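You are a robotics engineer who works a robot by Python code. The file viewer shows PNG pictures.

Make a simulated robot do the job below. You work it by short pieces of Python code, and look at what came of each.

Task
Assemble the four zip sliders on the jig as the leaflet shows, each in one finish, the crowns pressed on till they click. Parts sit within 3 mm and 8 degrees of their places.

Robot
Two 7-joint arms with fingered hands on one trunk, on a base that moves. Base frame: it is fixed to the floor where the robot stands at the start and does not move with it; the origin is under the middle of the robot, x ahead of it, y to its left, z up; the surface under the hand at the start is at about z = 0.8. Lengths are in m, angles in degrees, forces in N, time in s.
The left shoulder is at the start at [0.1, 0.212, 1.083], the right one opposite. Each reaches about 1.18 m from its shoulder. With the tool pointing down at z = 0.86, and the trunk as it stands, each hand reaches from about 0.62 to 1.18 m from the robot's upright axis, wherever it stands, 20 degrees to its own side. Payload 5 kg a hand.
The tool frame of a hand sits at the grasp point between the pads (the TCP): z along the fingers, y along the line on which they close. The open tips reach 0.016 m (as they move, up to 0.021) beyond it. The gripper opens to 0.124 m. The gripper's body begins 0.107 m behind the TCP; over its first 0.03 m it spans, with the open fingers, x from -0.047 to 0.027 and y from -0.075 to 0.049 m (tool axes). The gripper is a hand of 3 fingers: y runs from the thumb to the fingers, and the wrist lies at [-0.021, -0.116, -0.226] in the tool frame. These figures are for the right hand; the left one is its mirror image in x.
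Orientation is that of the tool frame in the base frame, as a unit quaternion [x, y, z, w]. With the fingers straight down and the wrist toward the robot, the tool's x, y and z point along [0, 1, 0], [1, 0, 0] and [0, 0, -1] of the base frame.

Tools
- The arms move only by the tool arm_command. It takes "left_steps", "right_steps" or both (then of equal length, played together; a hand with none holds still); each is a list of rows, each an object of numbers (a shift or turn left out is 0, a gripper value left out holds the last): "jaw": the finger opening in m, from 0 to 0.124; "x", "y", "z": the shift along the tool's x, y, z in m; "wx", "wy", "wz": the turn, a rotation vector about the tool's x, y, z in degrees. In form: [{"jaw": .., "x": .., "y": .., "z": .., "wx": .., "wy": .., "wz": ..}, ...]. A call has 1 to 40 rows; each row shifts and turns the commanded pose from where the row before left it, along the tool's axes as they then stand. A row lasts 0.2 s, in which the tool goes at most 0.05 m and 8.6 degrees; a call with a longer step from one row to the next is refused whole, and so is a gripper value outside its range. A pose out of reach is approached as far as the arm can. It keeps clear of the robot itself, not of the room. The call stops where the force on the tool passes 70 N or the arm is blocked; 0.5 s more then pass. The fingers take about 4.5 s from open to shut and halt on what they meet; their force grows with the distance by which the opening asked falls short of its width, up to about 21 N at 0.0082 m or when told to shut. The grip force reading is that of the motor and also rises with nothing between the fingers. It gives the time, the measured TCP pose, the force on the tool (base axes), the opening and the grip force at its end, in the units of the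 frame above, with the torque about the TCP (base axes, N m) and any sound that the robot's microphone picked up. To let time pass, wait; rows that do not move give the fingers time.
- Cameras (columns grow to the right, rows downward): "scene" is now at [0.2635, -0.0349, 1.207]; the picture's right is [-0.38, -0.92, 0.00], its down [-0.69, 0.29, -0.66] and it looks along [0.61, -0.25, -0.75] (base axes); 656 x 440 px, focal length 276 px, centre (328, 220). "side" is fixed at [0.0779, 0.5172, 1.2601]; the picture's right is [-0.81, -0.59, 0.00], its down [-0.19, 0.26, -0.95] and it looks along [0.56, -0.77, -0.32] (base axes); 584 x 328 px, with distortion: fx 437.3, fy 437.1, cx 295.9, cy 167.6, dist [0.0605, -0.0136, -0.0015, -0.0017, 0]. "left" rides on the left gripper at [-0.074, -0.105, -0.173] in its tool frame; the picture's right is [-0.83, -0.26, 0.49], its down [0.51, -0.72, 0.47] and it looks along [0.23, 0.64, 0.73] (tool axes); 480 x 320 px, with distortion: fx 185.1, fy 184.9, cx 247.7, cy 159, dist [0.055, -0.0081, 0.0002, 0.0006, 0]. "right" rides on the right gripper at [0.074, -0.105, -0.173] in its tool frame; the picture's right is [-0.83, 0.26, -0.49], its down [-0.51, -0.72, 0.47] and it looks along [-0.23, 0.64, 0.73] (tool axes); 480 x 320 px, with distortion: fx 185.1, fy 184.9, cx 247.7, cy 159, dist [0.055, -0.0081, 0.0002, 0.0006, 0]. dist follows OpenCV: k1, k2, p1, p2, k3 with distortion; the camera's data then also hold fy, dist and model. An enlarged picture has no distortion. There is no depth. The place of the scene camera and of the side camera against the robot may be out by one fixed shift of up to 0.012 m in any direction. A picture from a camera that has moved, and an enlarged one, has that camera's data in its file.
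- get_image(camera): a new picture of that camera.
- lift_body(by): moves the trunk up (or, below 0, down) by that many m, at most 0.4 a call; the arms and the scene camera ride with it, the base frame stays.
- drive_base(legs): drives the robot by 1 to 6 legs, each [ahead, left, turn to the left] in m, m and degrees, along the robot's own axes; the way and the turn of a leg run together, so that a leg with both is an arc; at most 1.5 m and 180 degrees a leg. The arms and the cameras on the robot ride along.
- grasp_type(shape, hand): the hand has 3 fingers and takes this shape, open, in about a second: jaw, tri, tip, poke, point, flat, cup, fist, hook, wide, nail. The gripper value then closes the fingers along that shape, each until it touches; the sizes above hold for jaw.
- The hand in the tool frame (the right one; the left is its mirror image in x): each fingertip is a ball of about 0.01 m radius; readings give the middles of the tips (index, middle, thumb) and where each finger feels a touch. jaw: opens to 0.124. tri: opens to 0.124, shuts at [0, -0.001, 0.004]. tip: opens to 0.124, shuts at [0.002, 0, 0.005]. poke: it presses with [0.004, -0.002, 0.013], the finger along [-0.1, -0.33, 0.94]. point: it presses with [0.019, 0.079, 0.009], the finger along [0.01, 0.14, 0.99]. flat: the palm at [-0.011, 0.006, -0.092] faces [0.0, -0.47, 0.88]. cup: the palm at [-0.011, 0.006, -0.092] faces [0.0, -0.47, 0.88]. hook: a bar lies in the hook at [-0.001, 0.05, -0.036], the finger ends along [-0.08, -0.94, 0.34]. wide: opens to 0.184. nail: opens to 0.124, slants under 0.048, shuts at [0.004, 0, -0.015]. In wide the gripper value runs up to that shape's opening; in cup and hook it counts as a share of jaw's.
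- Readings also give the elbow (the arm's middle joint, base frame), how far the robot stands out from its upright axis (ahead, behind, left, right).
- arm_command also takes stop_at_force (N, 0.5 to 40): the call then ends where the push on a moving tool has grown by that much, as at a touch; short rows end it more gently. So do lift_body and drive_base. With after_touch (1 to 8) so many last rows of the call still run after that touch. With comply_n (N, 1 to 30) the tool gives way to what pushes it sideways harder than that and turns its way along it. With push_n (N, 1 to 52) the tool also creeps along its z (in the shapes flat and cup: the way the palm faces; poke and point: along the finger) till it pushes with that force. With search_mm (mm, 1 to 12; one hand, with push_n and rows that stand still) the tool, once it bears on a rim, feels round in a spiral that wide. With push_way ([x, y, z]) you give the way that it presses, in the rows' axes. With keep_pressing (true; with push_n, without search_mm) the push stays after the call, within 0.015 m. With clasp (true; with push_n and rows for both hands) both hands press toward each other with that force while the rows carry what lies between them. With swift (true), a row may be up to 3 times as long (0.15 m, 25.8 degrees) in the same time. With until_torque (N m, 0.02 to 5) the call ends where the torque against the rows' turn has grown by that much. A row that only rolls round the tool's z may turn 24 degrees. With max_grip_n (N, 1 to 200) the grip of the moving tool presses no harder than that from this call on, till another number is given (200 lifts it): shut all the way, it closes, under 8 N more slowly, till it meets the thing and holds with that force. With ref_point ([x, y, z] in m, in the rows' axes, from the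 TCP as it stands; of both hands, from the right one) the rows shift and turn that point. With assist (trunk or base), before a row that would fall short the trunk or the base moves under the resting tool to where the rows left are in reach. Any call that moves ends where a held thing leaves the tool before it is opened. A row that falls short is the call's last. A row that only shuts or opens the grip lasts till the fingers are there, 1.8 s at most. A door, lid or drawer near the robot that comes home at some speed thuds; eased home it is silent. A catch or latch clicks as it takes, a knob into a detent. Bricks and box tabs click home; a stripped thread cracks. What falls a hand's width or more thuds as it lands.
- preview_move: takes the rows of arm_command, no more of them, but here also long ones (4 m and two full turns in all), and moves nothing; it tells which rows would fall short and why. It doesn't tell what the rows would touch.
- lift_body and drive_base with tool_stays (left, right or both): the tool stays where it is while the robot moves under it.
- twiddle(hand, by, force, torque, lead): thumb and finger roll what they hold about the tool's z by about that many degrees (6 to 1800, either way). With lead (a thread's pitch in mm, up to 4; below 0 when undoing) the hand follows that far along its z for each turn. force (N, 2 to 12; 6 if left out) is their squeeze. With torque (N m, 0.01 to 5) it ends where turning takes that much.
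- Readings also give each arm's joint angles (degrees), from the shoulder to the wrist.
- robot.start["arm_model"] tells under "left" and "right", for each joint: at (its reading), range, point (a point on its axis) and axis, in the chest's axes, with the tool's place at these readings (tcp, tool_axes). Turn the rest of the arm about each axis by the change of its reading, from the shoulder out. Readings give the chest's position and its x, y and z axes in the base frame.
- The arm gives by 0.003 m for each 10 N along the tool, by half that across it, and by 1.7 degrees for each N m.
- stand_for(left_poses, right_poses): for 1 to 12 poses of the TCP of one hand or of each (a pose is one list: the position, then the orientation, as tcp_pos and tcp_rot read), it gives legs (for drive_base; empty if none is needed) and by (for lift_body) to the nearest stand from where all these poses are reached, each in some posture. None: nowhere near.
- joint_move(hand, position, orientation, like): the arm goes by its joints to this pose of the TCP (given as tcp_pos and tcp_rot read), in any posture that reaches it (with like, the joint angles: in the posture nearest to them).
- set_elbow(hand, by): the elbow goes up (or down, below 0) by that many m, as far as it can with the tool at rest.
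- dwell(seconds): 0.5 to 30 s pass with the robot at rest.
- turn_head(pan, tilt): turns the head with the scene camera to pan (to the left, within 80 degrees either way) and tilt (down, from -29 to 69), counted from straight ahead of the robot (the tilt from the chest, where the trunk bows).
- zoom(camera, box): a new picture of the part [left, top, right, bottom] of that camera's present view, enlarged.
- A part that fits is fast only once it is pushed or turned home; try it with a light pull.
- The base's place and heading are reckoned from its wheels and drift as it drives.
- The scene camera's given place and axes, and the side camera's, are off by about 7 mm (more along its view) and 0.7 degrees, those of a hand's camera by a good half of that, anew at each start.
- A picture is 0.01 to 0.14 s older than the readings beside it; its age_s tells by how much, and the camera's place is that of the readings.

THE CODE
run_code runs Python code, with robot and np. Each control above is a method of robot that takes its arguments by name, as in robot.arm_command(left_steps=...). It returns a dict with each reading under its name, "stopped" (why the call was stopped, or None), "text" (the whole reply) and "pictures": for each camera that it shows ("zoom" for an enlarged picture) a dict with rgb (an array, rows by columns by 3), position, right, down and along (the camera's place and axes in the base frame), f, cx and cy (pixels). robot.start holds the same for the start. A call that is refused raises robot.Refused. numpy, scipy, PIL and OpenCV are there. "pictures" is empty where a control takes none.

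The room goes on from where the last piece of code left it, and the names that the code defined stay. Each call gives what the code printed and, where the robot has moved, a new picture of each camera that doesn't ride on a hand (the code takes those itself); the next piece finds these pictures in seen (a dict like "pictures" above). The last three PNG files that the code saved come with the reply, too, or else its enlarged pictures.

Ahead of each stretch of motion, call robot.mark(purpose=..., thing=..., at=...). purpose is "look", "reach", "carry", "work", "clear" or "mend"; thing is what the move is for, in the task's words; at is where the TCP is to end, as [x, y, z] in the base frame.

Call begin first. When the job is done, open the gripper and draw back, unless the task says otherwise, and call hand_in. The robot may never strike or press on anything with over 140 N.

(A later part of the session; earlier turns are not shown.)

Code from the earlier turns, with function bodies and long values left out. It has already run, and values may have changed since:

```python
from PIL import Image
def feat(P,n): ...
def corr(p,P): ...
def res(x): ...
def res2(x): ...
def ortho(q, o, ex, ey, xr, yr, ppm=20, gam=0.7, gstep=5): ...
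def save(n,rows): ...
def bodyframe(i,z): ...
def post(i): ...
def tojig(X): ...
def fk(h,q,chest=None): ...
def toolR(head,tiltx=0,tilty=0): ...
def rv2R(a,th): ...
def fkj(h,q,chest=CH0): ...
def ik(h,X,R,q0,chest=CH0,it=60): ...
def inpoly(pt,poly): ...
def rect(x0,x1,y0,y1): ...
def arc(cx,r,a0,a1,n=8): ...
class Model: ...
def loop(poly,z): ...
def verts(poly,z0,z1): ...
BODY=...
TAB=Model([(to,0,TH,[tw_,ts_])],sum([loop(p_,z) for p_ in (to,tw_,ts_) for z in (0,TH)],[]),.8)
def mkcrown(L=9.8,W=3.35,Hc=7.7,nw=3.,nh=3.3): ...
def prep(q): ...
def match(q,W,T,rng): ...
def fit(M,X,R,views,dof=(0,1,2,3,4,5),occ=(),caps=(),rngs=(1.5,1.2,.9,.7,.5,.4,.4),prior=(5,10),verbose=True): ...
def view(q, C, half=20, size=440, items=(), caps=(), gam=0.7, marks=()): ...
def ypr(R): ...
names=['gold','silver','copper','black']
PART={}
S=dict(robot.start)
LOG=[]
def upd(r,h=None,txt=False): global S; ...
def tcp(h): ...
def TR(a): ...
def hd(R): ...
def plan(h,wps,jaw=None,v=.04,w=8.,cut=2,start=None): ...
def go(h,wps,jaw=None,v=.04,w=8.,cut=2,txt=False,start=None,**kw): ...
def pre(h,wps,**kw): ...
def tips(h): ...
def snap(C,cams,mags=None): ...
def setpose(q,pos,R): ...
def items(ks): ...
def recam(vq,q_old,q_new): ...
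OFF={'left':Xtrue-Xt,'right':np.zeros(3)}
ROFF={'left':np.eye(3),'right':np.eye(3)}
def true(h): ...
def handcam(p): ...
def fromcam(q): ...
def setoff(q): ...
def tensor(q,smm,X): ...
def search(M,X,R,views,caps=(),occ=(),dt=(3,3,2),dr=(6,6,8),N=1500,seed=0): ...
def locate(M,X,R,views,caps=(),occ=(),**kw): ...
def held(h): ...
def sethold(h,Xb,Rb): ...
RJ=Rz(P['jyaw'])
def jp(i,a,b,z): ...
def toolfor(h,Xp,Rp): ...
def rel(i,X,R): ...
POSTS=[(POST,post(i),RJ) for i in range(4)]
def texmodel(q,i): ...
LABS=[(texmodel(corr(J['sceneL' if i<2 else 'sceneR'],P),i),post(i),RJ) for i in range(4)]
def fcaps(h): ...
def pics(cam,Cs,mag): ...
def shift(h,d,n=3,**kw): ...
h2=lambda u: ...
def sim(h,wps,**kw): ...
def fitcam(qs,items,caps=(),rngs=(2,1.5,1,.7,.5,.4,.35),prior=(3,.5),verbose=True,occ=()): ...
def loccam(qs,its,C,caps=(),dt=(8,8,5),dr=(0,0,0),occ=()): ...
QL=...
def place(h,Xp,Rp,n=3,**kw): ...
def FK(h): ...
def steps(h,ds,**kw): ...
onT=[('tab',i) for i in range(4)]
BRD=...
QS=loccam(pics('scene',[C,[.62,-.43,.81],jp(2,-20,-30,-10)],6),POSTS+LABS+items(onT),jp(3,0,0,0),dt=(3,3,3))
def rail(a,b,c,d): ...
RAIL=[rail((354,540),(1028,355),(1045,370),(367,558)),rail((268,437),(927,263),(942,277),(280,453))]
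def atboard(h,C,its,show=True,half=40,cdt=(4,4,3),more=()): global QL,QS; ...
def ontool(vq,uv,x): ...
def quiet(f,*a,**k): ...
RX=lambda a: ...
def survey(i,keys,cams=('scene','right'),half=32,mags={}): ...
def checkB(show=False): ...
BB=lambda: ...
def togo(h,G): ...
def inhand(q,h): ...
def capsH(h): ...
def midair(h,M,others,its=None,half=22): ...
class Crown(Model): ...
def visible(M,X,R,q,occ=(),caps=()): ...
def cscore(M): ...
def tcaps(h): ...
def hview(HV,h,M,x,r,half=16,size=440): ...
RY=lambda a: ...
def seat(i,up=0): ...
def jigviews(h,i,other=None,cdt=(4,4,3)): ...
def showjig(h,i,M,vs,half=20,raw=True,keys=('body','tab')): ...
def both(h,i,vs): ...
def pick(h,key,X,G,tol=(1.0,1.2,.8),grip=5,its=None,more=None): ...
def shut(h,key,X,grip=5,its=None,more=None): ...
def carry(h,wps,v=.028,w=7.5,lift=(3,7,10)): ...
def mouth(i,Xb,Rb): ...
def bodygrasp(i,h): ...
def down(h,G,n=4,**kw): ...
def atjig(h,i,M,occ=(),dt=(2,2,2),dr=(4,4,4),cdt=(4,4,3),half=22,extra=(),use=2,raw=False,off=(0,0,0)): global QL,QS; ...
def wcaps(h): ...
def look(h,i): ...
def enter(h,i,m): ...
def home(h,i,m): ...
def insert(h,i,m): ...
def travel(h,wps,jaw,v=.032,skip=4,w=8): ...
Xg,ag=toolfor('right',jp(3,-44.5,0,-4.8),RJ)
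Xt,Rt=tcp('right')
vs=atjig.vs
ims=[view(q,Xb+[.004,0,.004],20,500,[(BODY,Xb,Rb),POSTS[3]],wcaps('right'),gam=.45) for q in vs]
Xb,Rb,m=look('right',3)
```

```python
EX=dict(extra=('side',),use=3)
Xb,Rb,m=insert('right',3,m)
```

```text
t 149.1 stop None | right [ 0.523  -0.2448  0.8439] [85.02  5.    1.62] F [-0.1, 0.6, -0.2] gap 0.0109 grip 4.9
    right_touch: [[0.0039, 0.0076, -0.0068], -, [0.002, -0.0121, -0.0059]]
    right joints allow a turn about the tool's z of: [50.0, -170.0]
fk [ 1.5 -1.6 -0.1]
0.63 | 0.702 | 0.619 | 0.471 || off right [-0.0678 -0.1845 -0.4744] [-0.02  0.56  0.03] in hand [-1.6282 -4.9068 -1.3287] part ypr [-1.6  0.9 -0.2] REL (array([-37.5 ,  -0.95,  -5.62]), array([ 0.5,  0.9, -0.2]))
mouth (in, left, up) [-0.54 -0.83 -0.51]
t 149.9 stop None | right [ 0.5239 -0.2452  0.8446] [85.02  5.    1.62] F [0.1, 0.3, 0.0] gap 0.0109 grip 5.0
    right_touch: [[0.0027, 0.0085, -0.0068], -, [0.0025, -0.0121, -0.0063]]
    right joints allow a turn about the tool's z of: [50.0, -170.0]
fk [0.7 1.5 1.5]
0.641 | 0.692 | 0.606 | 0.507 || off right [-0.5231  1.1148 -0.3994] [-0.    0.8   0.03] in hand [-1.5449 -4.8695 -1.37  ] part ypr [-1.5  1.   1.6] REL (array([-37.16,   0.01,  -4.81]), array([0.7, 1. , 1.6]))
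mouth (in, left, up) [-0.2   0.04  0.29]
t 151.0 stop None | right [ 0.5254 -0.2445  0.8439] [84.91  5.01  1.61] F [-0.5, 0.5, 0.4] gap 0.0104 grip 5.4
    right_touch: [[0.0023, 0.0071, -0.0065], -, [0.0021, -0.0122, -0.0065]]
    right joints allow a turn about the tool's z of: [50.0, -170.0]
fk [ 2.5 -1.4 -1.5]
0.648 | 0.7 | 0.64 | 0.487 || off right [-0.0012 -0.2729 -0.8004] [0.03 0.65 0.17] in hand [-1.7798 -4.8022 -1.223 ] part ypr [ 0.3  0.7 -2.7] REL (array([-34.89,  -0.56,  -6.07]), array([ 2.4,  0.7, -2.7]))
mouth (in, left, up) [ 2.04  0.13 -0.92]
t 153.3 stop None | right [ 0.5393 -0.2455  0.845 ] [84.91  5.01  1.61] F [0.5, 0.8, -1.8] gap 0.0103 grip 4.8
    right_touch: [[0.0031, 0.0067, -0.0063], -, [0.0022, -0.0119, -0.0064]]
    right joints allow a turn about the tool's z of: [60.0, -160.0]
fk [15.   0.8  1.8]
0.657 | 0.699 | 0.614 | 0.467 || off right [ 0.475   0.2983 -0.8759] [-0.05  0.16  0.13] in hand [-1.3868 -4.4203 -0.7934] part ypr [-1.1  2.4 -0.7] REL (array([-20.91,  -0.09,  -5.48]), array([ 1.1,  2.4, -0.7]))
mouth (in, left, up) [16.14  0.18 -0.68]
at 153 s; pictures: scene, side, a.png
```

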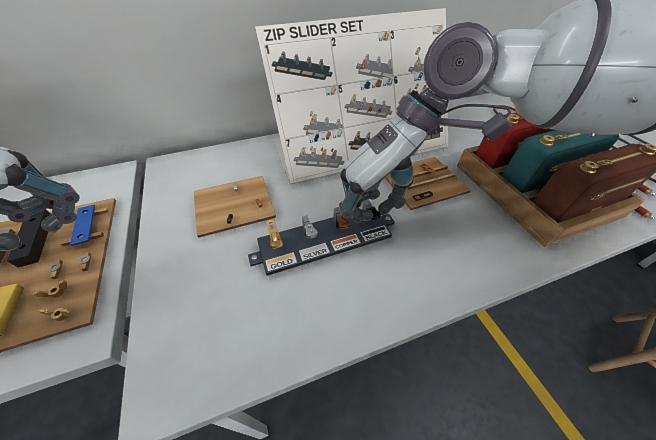

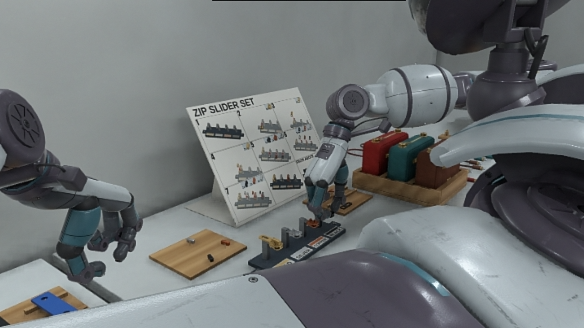

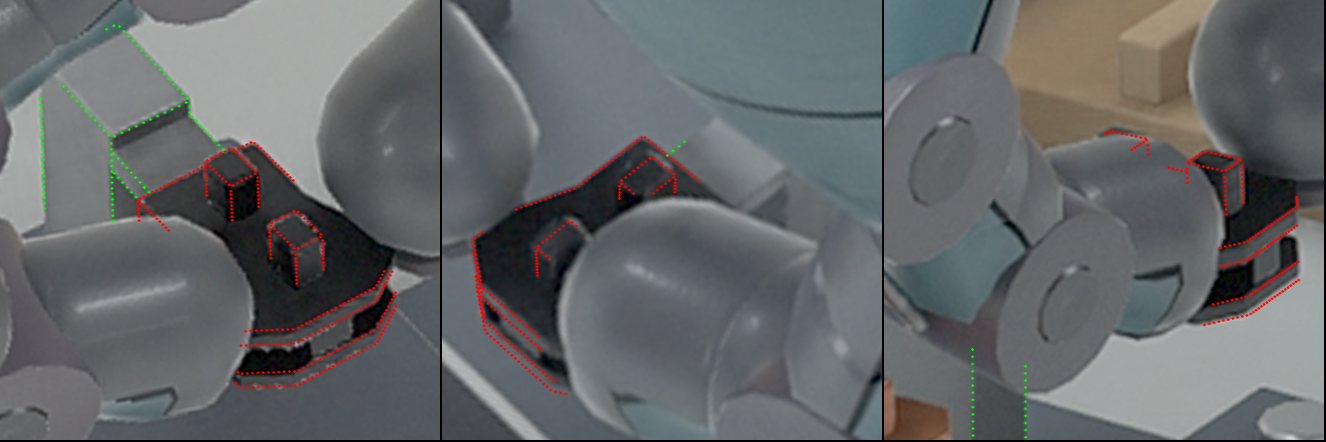

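```python
steps('right',[(.6,0,-.4),(.5,0,-.1)]); PART['body',3]=(Xb+RJ[:,0]*.0007,RJ)
robot.mark(purpose='clear',thing='black slider body',at=(tcp('right')[0]+[0,0,.05]).tolist())
upd(robot.arm_command(right_steps=[{'jaw':.0185,'y':-.0002},{'y':-.0004},{'y':-.0007},{'y':-.0007},{'y':-.0004}]),'right'); print(S['right_fingertips'])
ch=(np.array(S['chest position']),np.array(S['chest axes']).T)
def chain(h,poses,q=None):
    q=np.array(S[h+'_joint angles']) if q is None else q; x0,a0=tcp(h)[0],hd(tcp(h)[1])
    for x,a in poses:
        for t in np.linspace(0,1,12): q,e,m,pts=ik(h,x0+(np.array(x)-x0)*t,TR(a0+(np.array(a)-a0)*t),q,ch,it=20)
        x0,a0=np.array(x),np.array(a,float); print(np.round(x,3),a,round(e,4),round(m),q.round(),pts[3])
chain('right',[([.579,-.39,.803],[90,-2,0]),(jp(3,0,0,0),[178,-10,0]),([.669,-.385,.803],[90,-2,0]),(jp(1,0,0,0),[178,-10,0]),([.635,-.447,.813],[85,-4,18]),([.635,-.447,.813],[85,-4,-18]),(jp(2,0,0,0),[-92,-4,0]),([.635,-.447,.813],[-95,-4,18]),([.635,-.447,.813],[-95,-4,-18])])
print(TR([85,0,18])[:,2])
```

```text
t 153.8 stop None | right [ 0.5419 -0.2454  0.8444] [84.91  5.01  1.61] F [-1.8, -0.4, -0.7] gap 0.0103 grip 5.0
    right_touch: [[0.0027, 0.0075, -0.006], -, [0.0027, -0.0117, -0.0055]]
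    right joints allow a turn about the tool's z of: [60.0, -160.0]
fk [ 0.9 -0.5 -0.7]
t 155.8 stop None | right [ 0.5416 -0.2477  0.8445] [85.02  5.    1.62] F [-0.1, 0.8, -0.3] gap 0.0184 grip 0.0
    right joints allow a turn about the tool's z of: [60.0, -160.0]
[[0.0051, 0.0196, -0.0136], [-0.0118, -0.0047, -0.0574], [0.0027, -0.0203, -0.0159]]
[ 0.579 -0.39   0.803] [90, -2, 0] 0.0 34 [ 130.   83. -103.  110.  125.  -67.  -73.] [ 0.195  -0.6813  1.0871]
[ 0.562 -0.25   0.851] [178, -10, 0] 0.0 11 [ 141.   49. -114.  105.  134. -104. -126.] [ 0.4272 -0.5531  1.1607]
[ 0.669 -0.385  0.803] [90, -2, 0] 0.0 34 [ 134.   72. -107.   97.  130.  -67.  -77.] [ 0.2793 -0.6555  1.1005]
[ 0.566 -0.13   0.851] [178, -10, 0] 0.0 17 [ 138.   38. -109.  103.  138.  -98. -118.] [ 0.4906 -0.4795  1.1551]
[ 0.635 -0.447  0.813] [85, -4, 18] 0.0 27 [ 132.   71. -107.   86.  137.  -83.  -73.] [ 0.2838 -0.6538  1.0964]
[ 0.635 -0.447  0.813] [85, -4, -18] 0.0 36 [128.  88. -99. 108. 125. -54. -85.] [ 0.1504 -0.6883  1.0832]
[ 0.564 -0.19   0.851] [-92, -4, 0] 0.0277 0 [ 153.   34. -122.  127.   97. -105.  172.] [ 0.477  -0.4545  1.2542]
[ 0.635 -0.447  0.813] [-95, -4, 18] 0.0 8 [ 138.   70. -114.  127.   52. -107.  156.] [ 0.291  -0.6501  1.1116]
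[ 0.635 -0.447  0.813] [-95, -4, -18] 0.0 1 [ 144.   57. -121.  106.   81. -114.  134.] [ 0.3754 -0.5966  1.1588]
[-0.3078  0.0269 -0.9511]
at 156 s; pictures: scene, side
```

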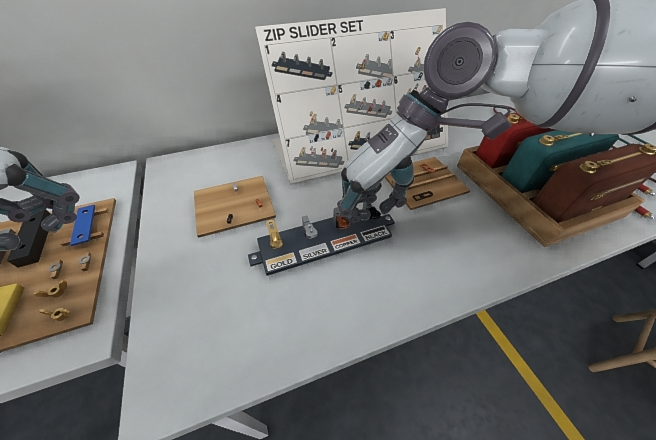

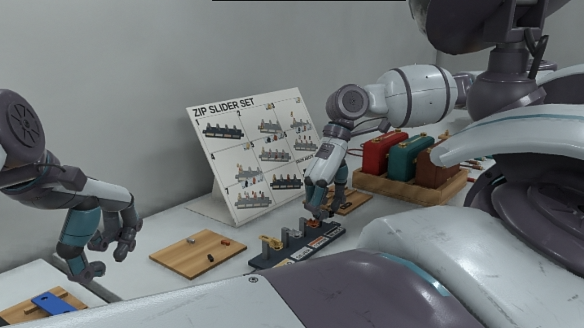

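```python
def tabgrasp(i):
    X,R=PART['tab',i]; ag=[ypr(R)[0]+180,-1.5,0]; G=X-TR(ag)@np.array([.0025,-.0023,0]); G[2]=.8031; return X,G,ag
X,G,ag=tabgrasp(3); Xt,Rt=tcp('right'); OFF['right']=np.zeros(3); ROFF['right']=np.eye(3)
robot.mark(purpose='reach',thing='black pull tab',at=G.tolist())
TT=lambda:items([k for k in onT if k!=('tab',2)])+RAIL+[BRD[1]]+POSTS[1:]+LABS
if travel('right',[(Xt+[0,0,.065],hd(Rt)),(G+[0,0,.11],ag),(G+[0,0,.02],ag)],.043,v=.028):
    quiet(atboard,'right',X,TT(),more=[jp(3,0,-40,-30)],half=60); togo('right',G); print(S['right_finger_gap'])
    os_=Image.open('a.png').copy(); os_.save('b.png')
    survey(3,['body'],('scene','left'),half=25,mags={'left':8})
```

```text
t 158.6 stop None | right [ 0.5805 -0.3918  0.8241] [89.09 -1.15 -0.22] F [0.6, 0.1, -0.4] gap 0.0423 grip 0.1
    right joints allow a turn about the tool's z of: [200.0, -130.0]
[133.7, 83.1, -103.5, 110.5, 124.7, -68.1, -70.8] [0.1886, -0.6829, 1.0936] [[0.0038, 0.0307, -0.0137], [-0.0118, -0.0047, -0.0574], [0.0031, -0.0316, -0.0168]]
0.467 | 0.658 || off right [-1.4458 -0.956  -1.115 ] [ 0.06  0.28 -0.05] TRUE [ 0.5791 -0.3928  0.823 ] [89.  -1.2  0.1]
to go (level tool axes) [ 0.14  1.4  19.89]
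0.0423
0.666 || 
0.379 || 
off left [ 0.0877 -4.8945  1.1836] [ 0.04 -0.29 -0.03]
0.574 || 
body (array([-20.22,   0.02,  -5.27]), array([0.4, 0.5, 1.9]))
at 159 s; pictures: scene, side, b.png, a.png
```

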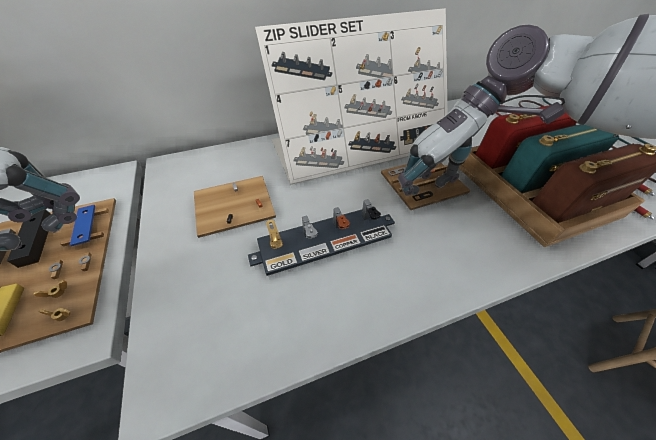

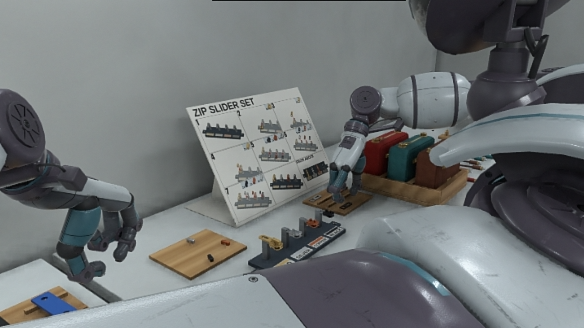

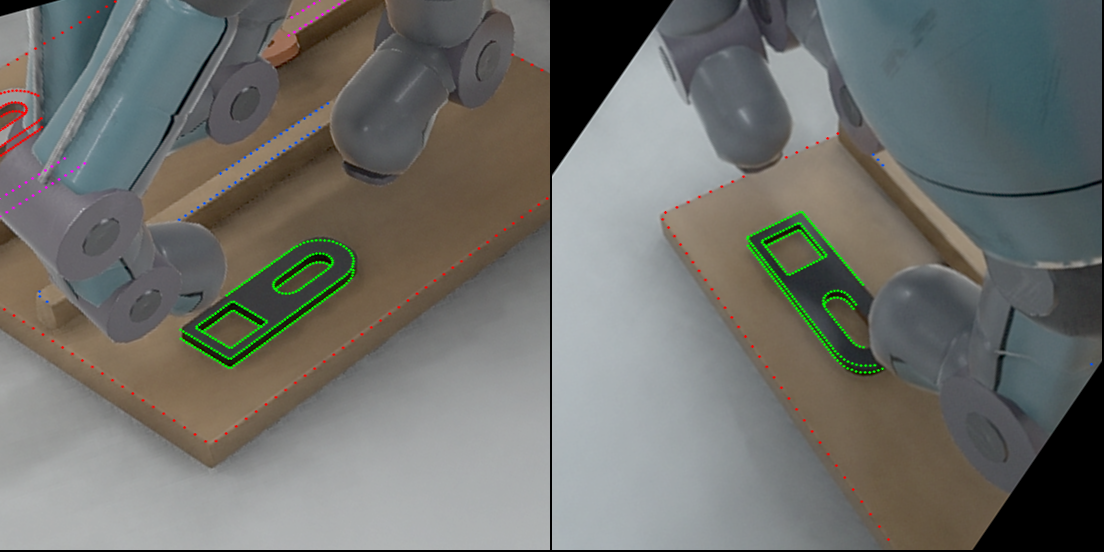

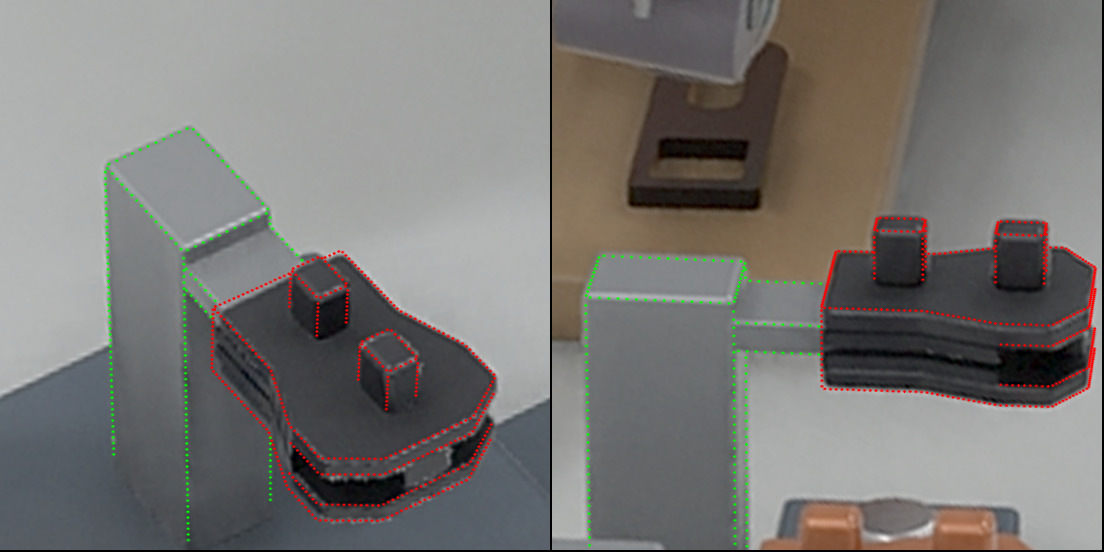

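```python
ag=[89.2,-2.5,0]
go('right',[(G+[0,.0003,.007]-OFF['right'],ag)],v=.005,jaw=.048); print(S['right_fingertips'])
quiet(atboard,'right',X,TT(),more=[jp(3,0,-40,-30)],half=50); e=togo('right',G)
```

```text
t 160.0 stop None | right [ 0.5787 -0.3898  0.8109] [89.09 -2.52 -0.09] F [0.3, 0.3, 0.1] gap 0.0483 grip 0.1
    right joints allow a turn about the tool's z of: [200.0, -130.0]
[[0.002, 0.0346, -0.0151], [-0.0118, -0.0047, -0.0574], [0.0022, -0.0356, -0.0173]]
0.474 | 0.665 || off right [-0.6643 -0.7759  0.2605] [ 0.    0.15 -0.04] TRUE [ 0.578  -0.3906  0.8112] [89.  -2.5  0.1]
to go (level tool axes) [-0.92 -0.76  8.06]
at 160 s; pictures: scene, side, a.png
```

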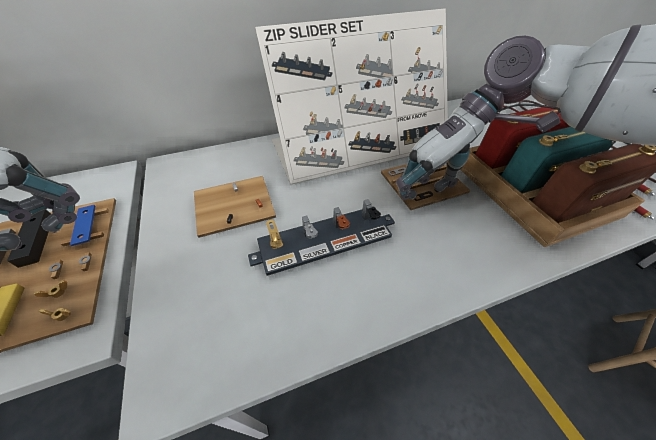

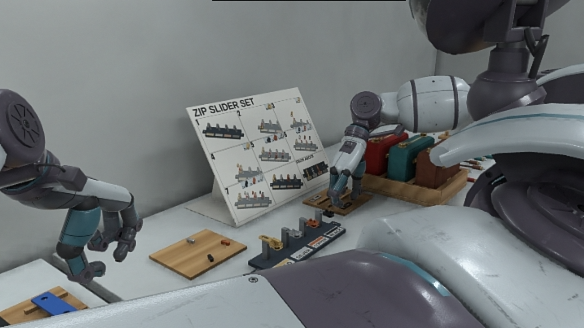

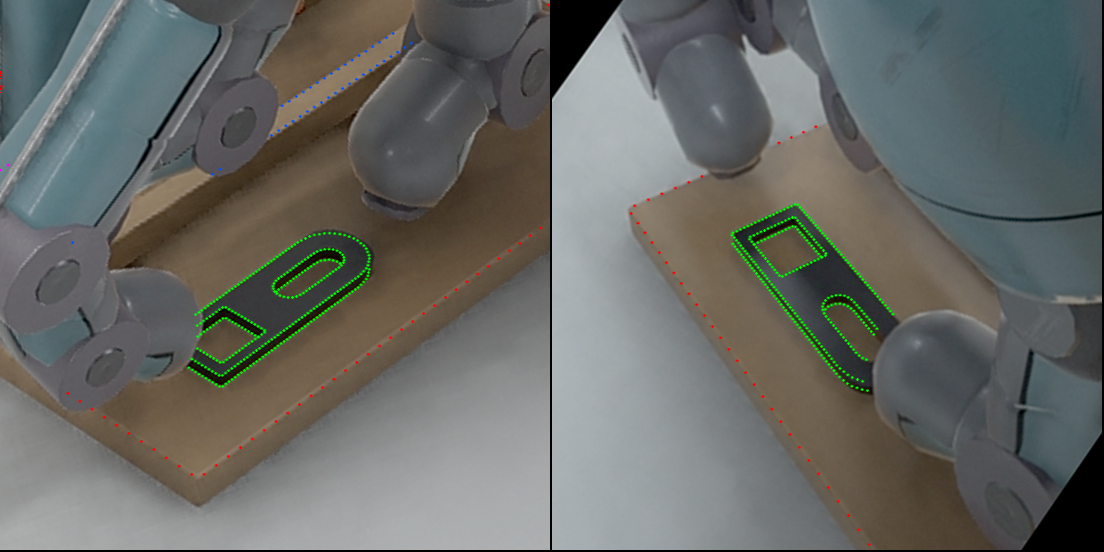

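```python
down('right',G+[.0003,-.0003,.0012],n=3)
upd(robot.arm_command(right_steps=[{}]*6,push_n=3),'right'); print(S['right_fingertips'],S['right_torque'])
quiet(atboard,'right',X,TT(),more=[jp(3,0,-40,-30)],half=50); e=togo('right',G)
def shuttab(i):
    global Xb,Rb
    upd(robot.arm_command(right_steps=[{'jaw':0.},{},{}],push_n=3,max_grip_n=5),'right'); print(S['right_fingertips'],S['right_torque'])
    if ('tab',i) in onT: onT.remove(('tab',i))
    quiet(atboard,'right',X,TT(),more=[jp(3,0,-40,-30)],show=False)
    Xb,Rb=locate(TAB,*PART['tab',i],[QS[0],QL[0]],caps=fcaps('right'),dt=(5,3,0),dr=(0,0,10)); sethold('right',Xb,Rb)
    save('a.png',[[view(q,X+[0,0,.005],45,550,[(TAB,Xb,Rb)],fcaps('right'),gam=.55) for q in (QS[0],QL[0])]])
if abs(e[0])<1.5 and abs(e[1])<2.5 and e[2]<1: shuttab(3)
```

```text
t 161.0 stop None | right [ 0.581  -0.39    0.8042] [88.97 -2.64 -0.09] F [0.1, 0.0, -0.3] gap 0.0483 grip 0.0
    right joints allow a turn about the tool's z of: [200.0, -130.0]
t 162.6 stop None | right [ 0.5809 -0.39    0.8042] [88.97 -2.86  0.14] F [0.5, -0.1, 2.6] gap 0.0481 grip 0.1
    left_mean force: [0.05, -0.19, 0.05]
    right_mean force: [0.18, -0.26, 2.78]
    right_touch: [-, -, [0.0034, -0.0345, -0.0057]]
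    right joints allow a turn about the tool's z of: [200.0, -130.0]
[[0.002, 0.0346, -0.0151], [-0.0118, -0.0047, -0.0574], [0.0029, -0.0354, -0.016]] [-0.06, 0.05, -0.01]
0.453 | 0.672 || off right [-2.077  -1.6499 -0.1041] [-0.1   0.12  0.04] TRUE [ 0.5788 -0.3916  0.8041] [89.  -2.8  0.3]
to go (level tool axes) [-0.11  0.3   1.  ]
t 164.2 stop None | right [ 0.5807 -0.3898  0.8044] [88.97 -3.21  0.03] F [0.4, -0.5, 4.4] gap 0.037 grip 5.5
    left_mean force: [0.33, 0.33, 0.27]
    right_mean force: [0.35, -0.77, 3.41]
    right_touch: [[0.0034, 0.023, -0.0046], -, [-0.002, -0.0236, -0.0063]]
    right joints allow a turn about the tool's z of: [200.0, -130.0]
[[0.0037, 0.0284, -0.0152], [-0.0111, -0.0039, -0.0677], [0.0029, -0.0296, -0.0164]] [-0.01, -0.02, -0.03]
0.417 | 0.677 || off right [-1.8839 -0.0191 -1.0706] [ 0.02  0.1  -0.01] TRUE [ 0.5788 -0.3898  0.8033] [88.9 -3.2  0.1]
search [-0.4 -0.3  0.   0.   0.   0.5] 0.603
fit n [255, 279] med 0.047 moved [-0.4729  0.1312  0.7796] [-0.7 -1.2 -1. ]
in hand [ 3.1357 -3.0493 -5.5315] part ypr [-91.2  -1.2  -1.5]
at 164 s; pictures: scene, side, a.png
```

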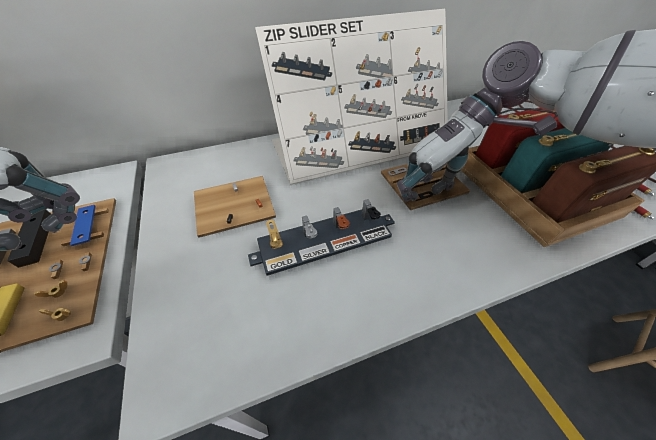

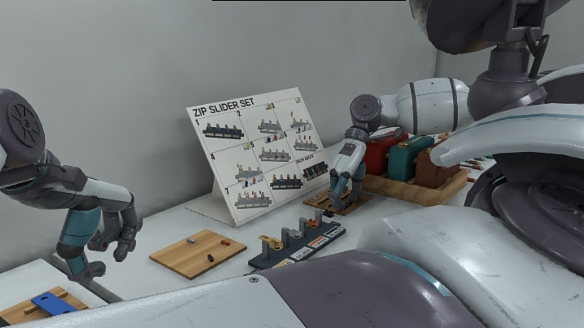

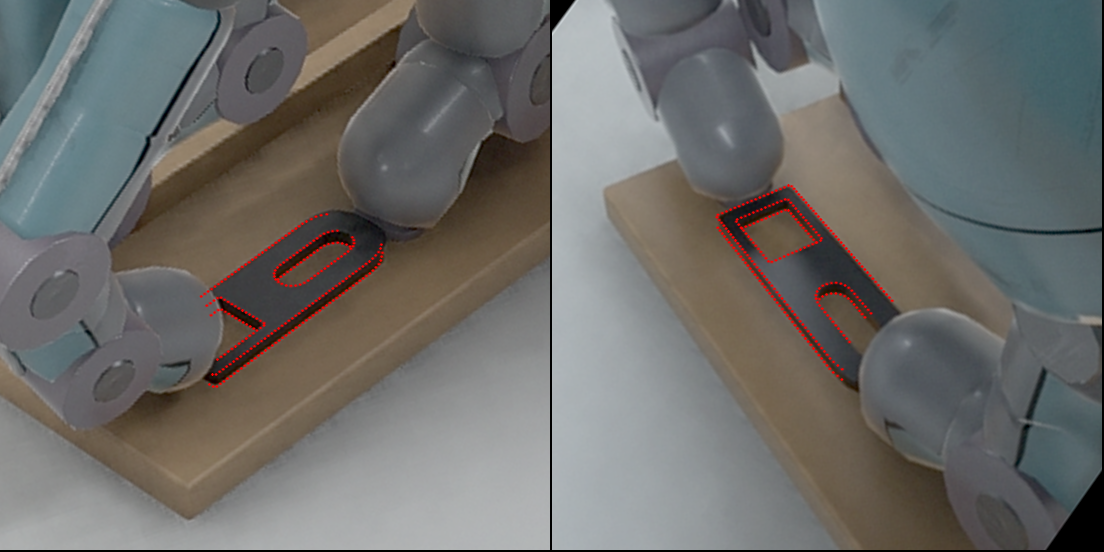

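```python
def carrytab(i):
    global Xb,Rb
    robot.mark(purpose='carry',thing=names[i]+' pull tab',at=jp(i,-2,3,0).tolist())
    steps('right',[(0,0,3),(0,0,7),(0,0,8),(0,0,6)])
    quiet(atboard,'right',X,TT(),more=[jp(3,0,-40,-30)],show=False)
    Xb,Rb=locate(TAB,*held('right'),[QS[0],QL[0]],caps=fcaps('right'),dt=(2,2,2),dr=(15,6,8)); sethold('right',Xb,Rb)
    save('a.png',[[view(q,X+[0,0,.015],45,550,[(TAB,Xb,Rb)],fcaps('right'),gam=.55) for q in (QS[0],QL[0])]])
    if S['right_finger_gap']<.03 or abs(ypr(Rb)[2])>12: print('HOLD?'); return
    OFF['right']=np.zeros(3); ROFF['right']=np.eye(3)
    Xg,ag=toolfor('right',jp(i,.9,0,16),RJ@RY(8.5)); ag[0]%=360; print(Xg,ag); Xt,Rt=tcp('right')
    if carry('right',[(Xt+[-.01,.005,.085],hd(Rt)+[8,0,0]),(Xg+[0,0,.045],ag),(Xg,ag)],lift=(),v=.025):
        Xb,Rb=quiet(atjig,'right',i,TAB,occ=items([('body',i)]),cdt=(9,9,5),dr=(10,5,5),half=32,extra=('side','left'),use=4,raw=True,off=(-10,0,-3))
carrytab(3)
```

```text
t 165.1 stop stopped in row 3 (right hand): the held thing left the tool; the commanded pose is now the measured one | right [ 0.579  -0.3908  0.819 ] [89.08 -2.86  0.02] F [0.4, 0.7, -0.2] gap 0.0287 grip 0.0
    right joints allow a turn about the tool's z of: [200.0, -130.0]
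    stopped in row 3 (right hand): the held thing left the tool; the commanded pose is now the measured one
fk [ 0.1 -0.9 13.6]
0.435 | 0.681 || off right [ 0.0175  1.1471 -1.8761] [ 0.3   0.03 -0.1 ] TRUE [ 0.579  -0.3897  0.8171] [89.  -3.2  0.1]
search [ 2.9 -3.8 -5.8  2.7 -4.6  0. ] 0.328
fit n [276, 265] med 0.007 moved [-0.3087 -0.2272  0.1275] [-0.5  0.4 -0. ]
in hand [ 7.3863 -6.6321 -0.2563] part ypr [-91.2  -5.5   0.7]
HOLD?
at 166 s; pictures: scene, side, a.png
```

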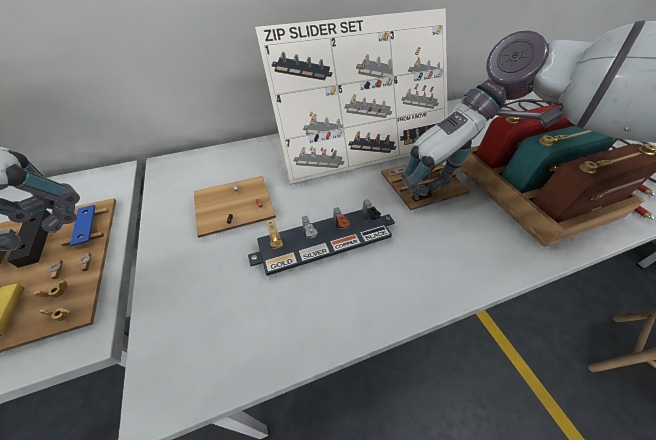

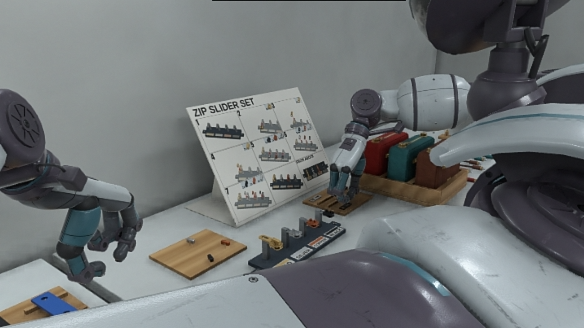

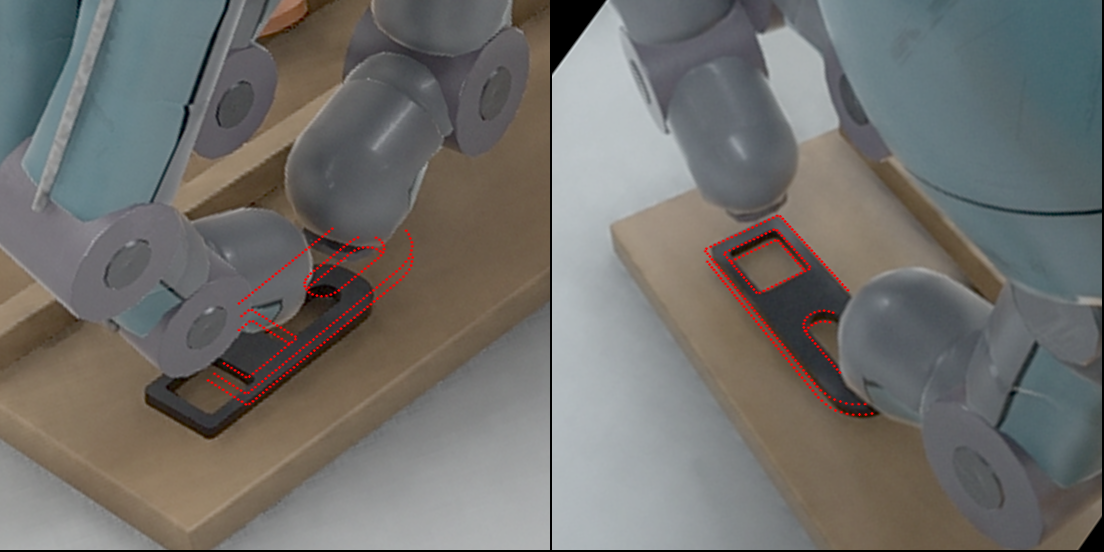

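```python
PART['tab',3]=locate(TAB,PART['tab',3][0]+[0,.005,0],PART['tab',3][1],[QS[0],QL[0]],caps=fcaps('right'),dt=(6,4,0),dr=(0,0,10)); print(PART['tab',3][0],ypr(PART['tab',3][1])); onT.append(('tab',3))
a=np.array([s_['right_fingertips'] for s_ in LOG if s_['right_shape']=='nail' and .012<s_['right_finger_gap']<.05 and s_['right_grip_force']<1]); print(np.unique(a[:,0,2]).mean(),np.unique(a[:,2,2]).mean())
def tabgrasp(i):
    X,R=PART['tab',i]; ag=[ypr(R)[0]+180,-.9,0]; G=X-TR(ag)@np.array([.003,-.0005,0]); G[2]=.8028; return X,G,ag
X,G,ag=tabgrasp(3); robot.mark(purpose='mend',thing='black pull tab',at=G.tolist())
def gotrue(h,Xw,a,**kw): return go(h,[(Xw-OFF[h],hd(ROFF[h].T@TR(a)))],**kw)
rows=plan('right',[(G+[0,0,.008]-OFF['right'],ag)],v=.004,jaw=.048)+[{'jaw':.048}]
upd(robot.arm_command(right_steps=rows),'right'); print(S['right_fingertips'])
quiet(atboard,'right',X,TT(),more=[jp(3,0,-40,-30)],half=50); e=togo('right',G)
```

```text
search [ 2.2 -0.6  0.   0.   0.   1.9] 0.533
fit n [295, 257] med 0.045 moved [-0.4267  0.1625  0.7659] [-0.8 -0.7 -0.4]
[ 0.5754 -0.3907  0.8087] [-89.2  -0.6  -1.7]
-0.0142 -0.016550000000000002
t 167.1 stop None | right [ 0.5771 -0.3923  0.8111] [90.8  -1.03  0.22] F [-0.4, -0.2, 0.1] gap 0.0479 grip 0.0
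    right joints allow a turn about the tool's z of: [200.0, -130.0]
[[0.0023, 0.0339, -0.0145], [-0.0123, -0.0056, -0.0568], [0.0025, -0.0344, -0.0167]]
0.456 | 0.668 || off right [0.623  1.4862 0.1263] [ 0.14 -0.02  0.  ] TRUE [ 0.5777 -0.3908  0.8112] [90.8 -1.2  0.2]
to go (level tool axes) [-0.69  0.67  8.43]
at 167 s; pictures: scene, side, a.png
```

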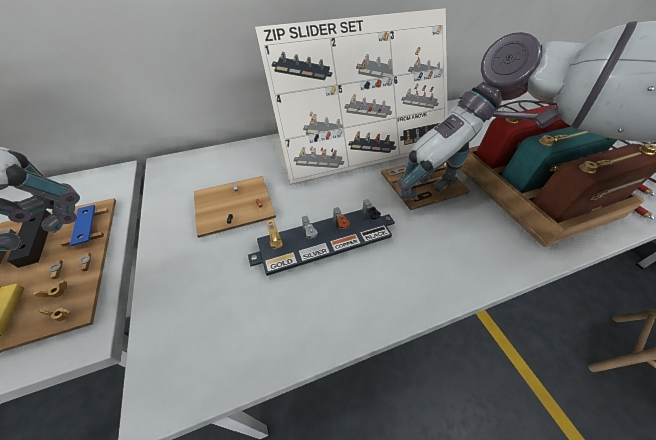

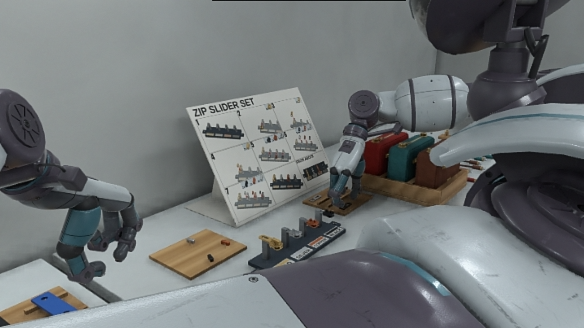

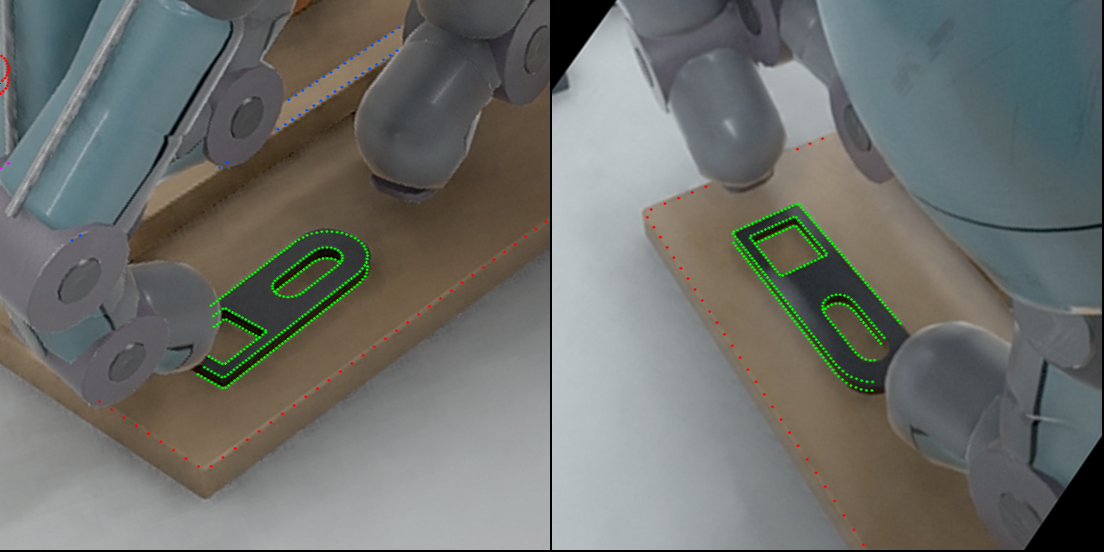

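```python
down('right',G+[0,.0005,.0012],n=3)
upd(robot.arm_command(right_steps=[{}]*6,push_n=3),'right'); print(S['right_fingertips'],S['right_torque'])
quiet(atboard,'right',X,TT(),more=[jp(3,0,-40,-30)],half=50); e=togo('right',G)
```

```text
t 168.0 stop None | right [ 0.5794 -0.3887  0.8049] [90.8  -1.03  0.22] F [-0.8, 0.5, 0.5] gap 0.0479 grip 0.1
    right joints allow a turn about the tool's z of: [200.0, -130.0]
t 169.4 stop None | right [ 0.5791 -0.3904  0.8021] [90.8  -1.03  0.22] F [0.9, -0.4, 2.8] gap 0.0479 grip 0.1
    left_mean force: [0.12, 0.09, -0.31]
    right_mean force: [-0.01, -0.06, 1.95]
    right_touch: [[0.0082, 0.0297, -0.0038], -, -]
    right joints allow a turn about the tool's z of: [200.0, -130.0]
[[0.003, 0.0331, -0.0149], [-0.0123, -0.0056, -0.0568], [0.0025, -0.0344, -0.0167]] [0.06, 0.03, -0.04]
0.448 | 0.68 || off right [0.0747 0.2528 0.3713] [ 0.18  0.01 -0.05] TRUE [ 0.5792 -0.3901  0.8025] [90.8 -1.2  0.2]
to go (level tool axes) [ 0.77  0.02 -0.33]
at 169 s; pictures: scene, side, a.png
```

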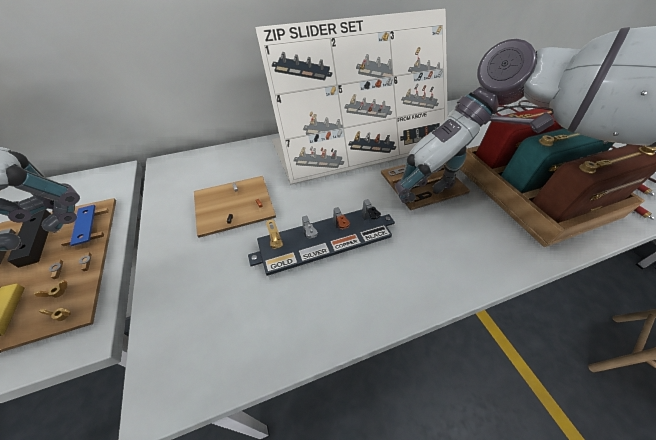

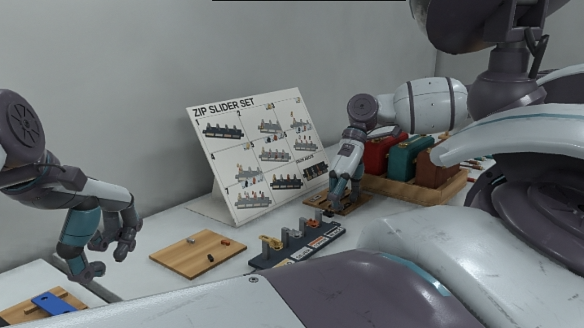

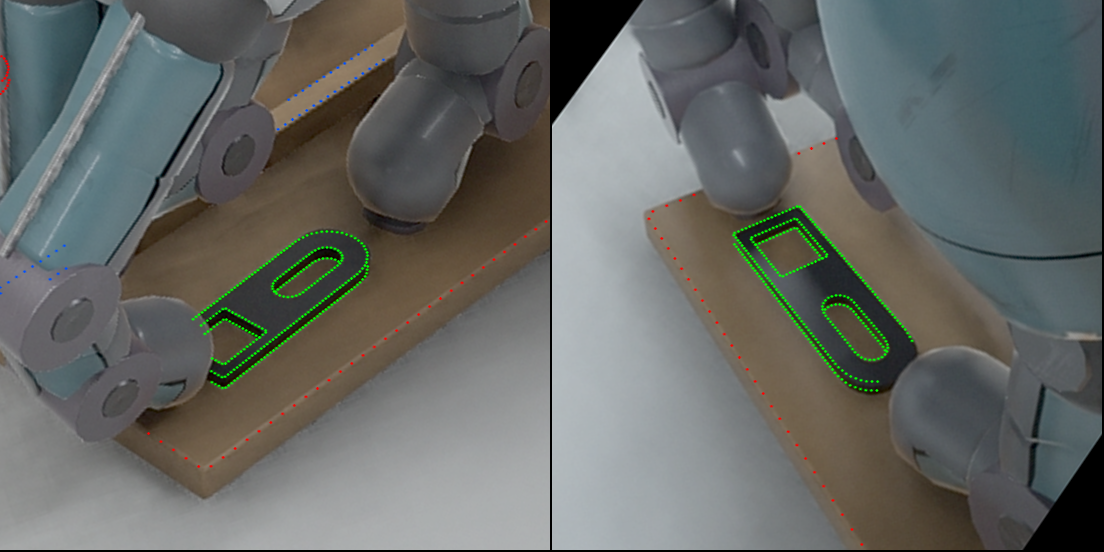

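```python
shuttab(3)
if S['right_finger_gap']>.033: carrytab(3)
```

```text
t 170.9 stop None | right [ 0.5786 -0.3905  0.802 ] [90.8  -1.03  0.22] F [0.1, -0.4, 3.3] gap 0.0386 grip 5.8
    left_mean force: [-0.03, 0.02, 0.09]
    right_mean force: [0.51, 0.42, 3.08]
    right_touch: [[0.0008, 0.0227, -0.0066], -, [-0.0021, -0.0248, -0.0054]]
    right joints allow a turn about the tool's z of: [200.0, -130.0]
[[0.0032, 0.0294, -0.015], [-0.0131, -0.0054, -0.065], [0.0028, -0.0311, -0.0158]] [0.03, 0.0, -0.02]
0.442 | 0.67 || off right [0.1459 0.6662 0.0086] [ 0.18  0.04 -0.07] TRUE [ 0.5787 -0.3898  0.802 ] [90.7 -1.2  0.3]
search [ 2.4 -0.5  0.   0.   0.  -1.3] 0.632
fit n [272, 296] med 0.048 moved [-0.0204  0.0544  0.0775] [ 0.1 -0.2 -0.1]
in hand [ 3.9291 -3.0004 -6.8354] part ypr [-90.6  -0.8  -1.5]
t 172.1 stop None | right [ 0.5809 -0.3915  0.8253] [90.8  -1.03  0.22] F [0.0, -0.3, 0.9] gap 0.0382 grip 5.4
    right_touch: [[-0.0029, 0.0224, -0.0059], -, [-0.0034, -0.0224, -0.0053]]
    right joints allow a turn about the tool's z of: [200.0, -130.0]
fk [ 0.3 -1.1 23.7]
0.397 | 0.682 || off right [-1.5639  0.7386 -0.6904] [ 0.12  0.01 -0.05] TRUE [ 0.5793 -0.3908  0.8246] [90.8 -1.2  0.2]
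search [-0.2  0.1 -0.5  1.3 -0.3 -0.4] 0.617
fit n [261, 284] med 0.047 moved [ 0.014   0.0545 -0.0234] [-0.7  0.2  0.2]
in hand [ 3.8273 -2.7849 -6.3444] part ypr [-90.7  -1.   -0.9]
[ 0.5588 -0.2464  0.8611] [179.3774 -10.6208  -0.9051]
t 176.0 stop None | right [ 0.5571 -0.2464  0.8615] [179.43 -10.39  -0.93] F [0.4, -0.4, -0.1] gap 0.0382 grip 4.8
    right_touch: [[-0.0033, 0.0235, -0.0057], -, [-0.0029, -0.0234, -0.0064]]
    right joints allow a turn about the tool's z of: [280.0, -60.0]
[[0.0032, 0.0294, -0.015], [-0.0114, -0.0042, -0.0683], [0.0038, -0.0297, -0.0156]] [129.7, 51.5, -97.7, 105.6, 131.2, -110.7, -119.9] [0.4237, -0.565, 1.1021]
0.388 | 0.691 | 0.588 | 0.488 | 0.586 || off right [-3.7001 -1.3819 -0.412 ] [ 0.31  0.28 -0.07] in hand [ 3.5463 -2.5415 -5.7163] part ypr [-1.5  9.5  1.8] REL (array([-4.75, -1.33, 15.42]), array([0.7, 9.5, 1.8]))
at 176 s; pictures: scene, side, a.png
```

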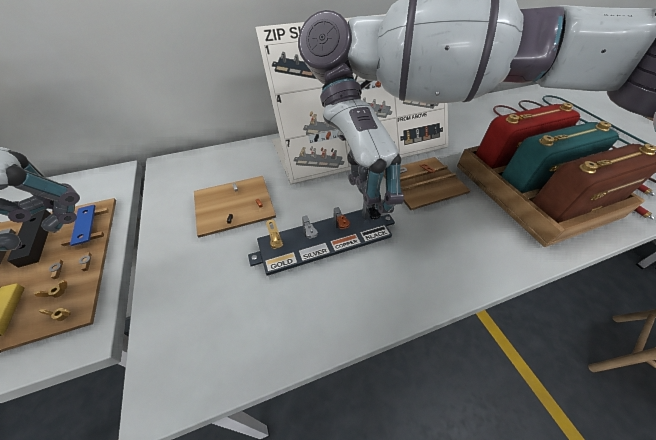

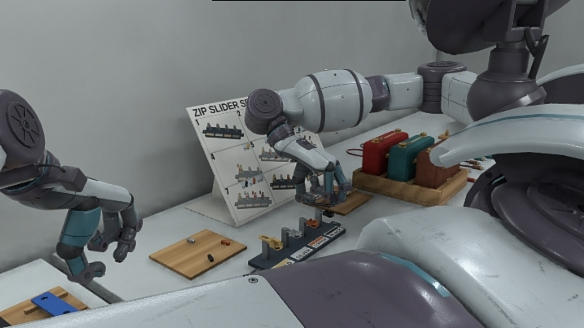

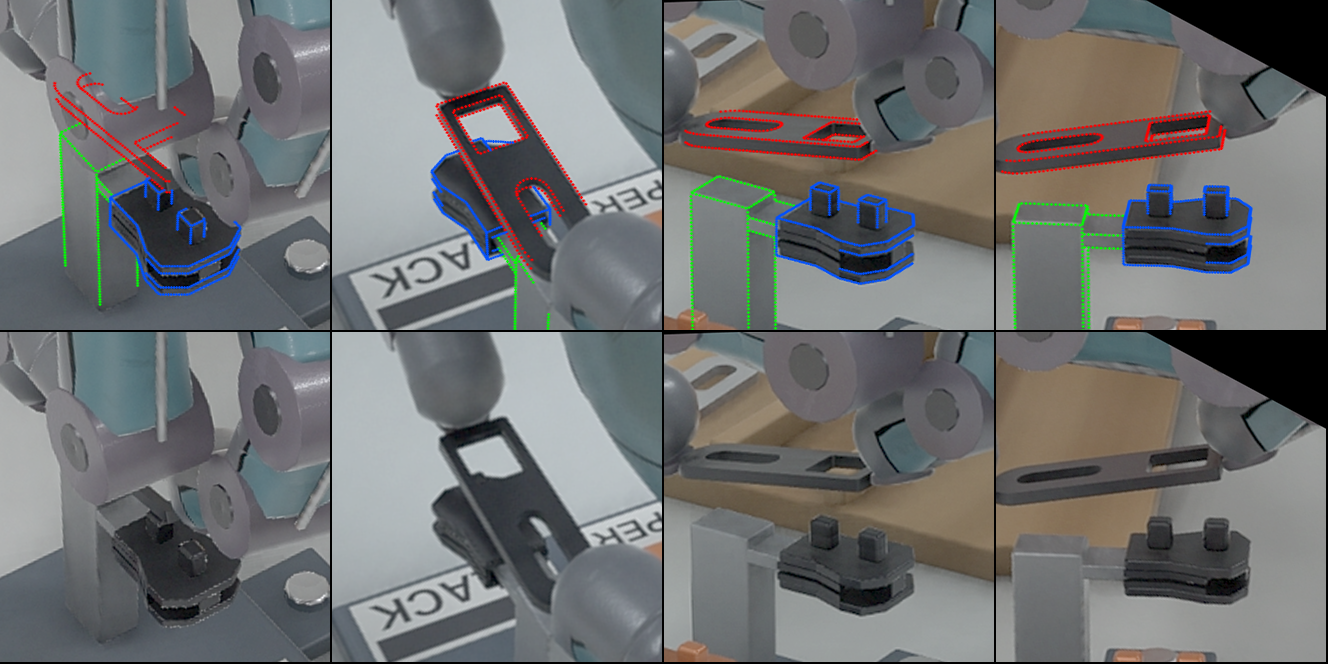

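```python
def looktab(i):
    global Xb,Rb
    h='right'; loccam.h=h; oc=[(TAB,*held(h))]+items([('body',i)])
    its=POSTS+LABS+items([('body',k) for k in (1,2,3) if k!=i and ('tab',k) in onT])
    ql=quiet(loccam,pics(h,[held(h)[0]],3)+pics(h,[jp(i,-30,50,-40)],2),its,jp(i,-40,0,-40),fcaps(h),dt=(4,4,3),occ=oc)[0]; setoff(ql); vs=[ql]
    for c in ('side','left'): vs.append(quiet(loccam,pics(c,[jp(i,-8,0,0)],8)+pics(c,[jp(1,-15,-30,-20)],3.5 if c!='side' else 5),POSTS+LABS,jp(1,0,0,0),fcaps(h),occ=POSTS,dt=(3,3,3))[0])
    Xb,Rb=quiet(locate,TAB,*held(h),vs,caps=wcaps(h),occ=oc[1:],dt=(1.5,1.5,1.5),dr=(4,3,3)); sethold(h,Xb,Rb); print('REL',rel(i,Xb,Rb))
    save('a.png',[[view(q,jp(i,-8,0,4),32,440,it,wcaps(h),gam=.5) for q in vs] for it in ([(TAB,Xb,Rb),POSTS[i]]+oc[1:],[])])
    return rel(i,Xb,Rb)[0]
def lowertab(i):
    a0=rel(i,*PART['body',i])[0]; T=np.array([a0[0]+21.1,a0[1],6.6]); e=rel(i,Xb,Rb)[0]; d=T-e
    steps('right',[d*[.25,.25,.1],d*[.5,.5,.25],d*[.25,.25,.3],d*[0,0,.25],d*[0,0,.1]]); e=looktab(i)
    T[2]=4.7; d=T-e
    steps('right',[d*[.5,.5,.3],d*[.4,.4,.4],d*[0,0,.3]],stop_at_force=2); return looktab(i)
e=lowertab(3)
```

```text
t 177.3 stop None | right [ 0.5622 -0.246   0.8545] [179.43 -10.39  -0.93] F [-0.2, 0.5, -0.6] gap 0.0382 grip 5.4
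    right_touch: [[-0.0031, 0.0235, -0.0057], -, [-0.0028, -0.0223, -0.0063]]
    right joints allow a turn about the tool's z of: [280.0, -60.0]
fk [ 5.1  1.7 -8.4]
0.434 || 
off right [-3.2158 -0.8205 -1.6947] [ 0.39  0.36 -0.13]
0.571 || 
0.494 || 
0.635 || 
in hand [ 3.5916 -2.673  -6.0116] part ypr [-1.6  9.4  2.1]
REL (array([ 0.98, -0.22,  7.39]), array([0.5, 9.4, 2.1]))
t 178.4 stop None | right [ 0.5615 -0.2455  0.8491] [179.43 -10.39  -0.93] F [0.1, -0.6, 1.6] gap 0.0383 grip 5.5
    right_touch: [[-0.0026, 0.0228, -0.0061], -, [-0.0029, -0.0228, -0.0062]]
    right joints allow a turn about the tool's z of: [280.0, -60.0]
fk [ 0.3 -0.  -3.5]
0.396 || 
off right [-2.2371 -1.4528  0.927 ] [ 0.31  0.21 -0.07]
0.574 || 
0.503 || 
0.597 || 
in hand [ 3.3972 -2.4549 -5.8401] part ypr [-1.7  9.2  0.1]
REL (array([ 1.  , -0.14,  4.5 ]), array([0.5, 9.2, 0.1]))
at 178 s; pictures: scene, side, a.png
```

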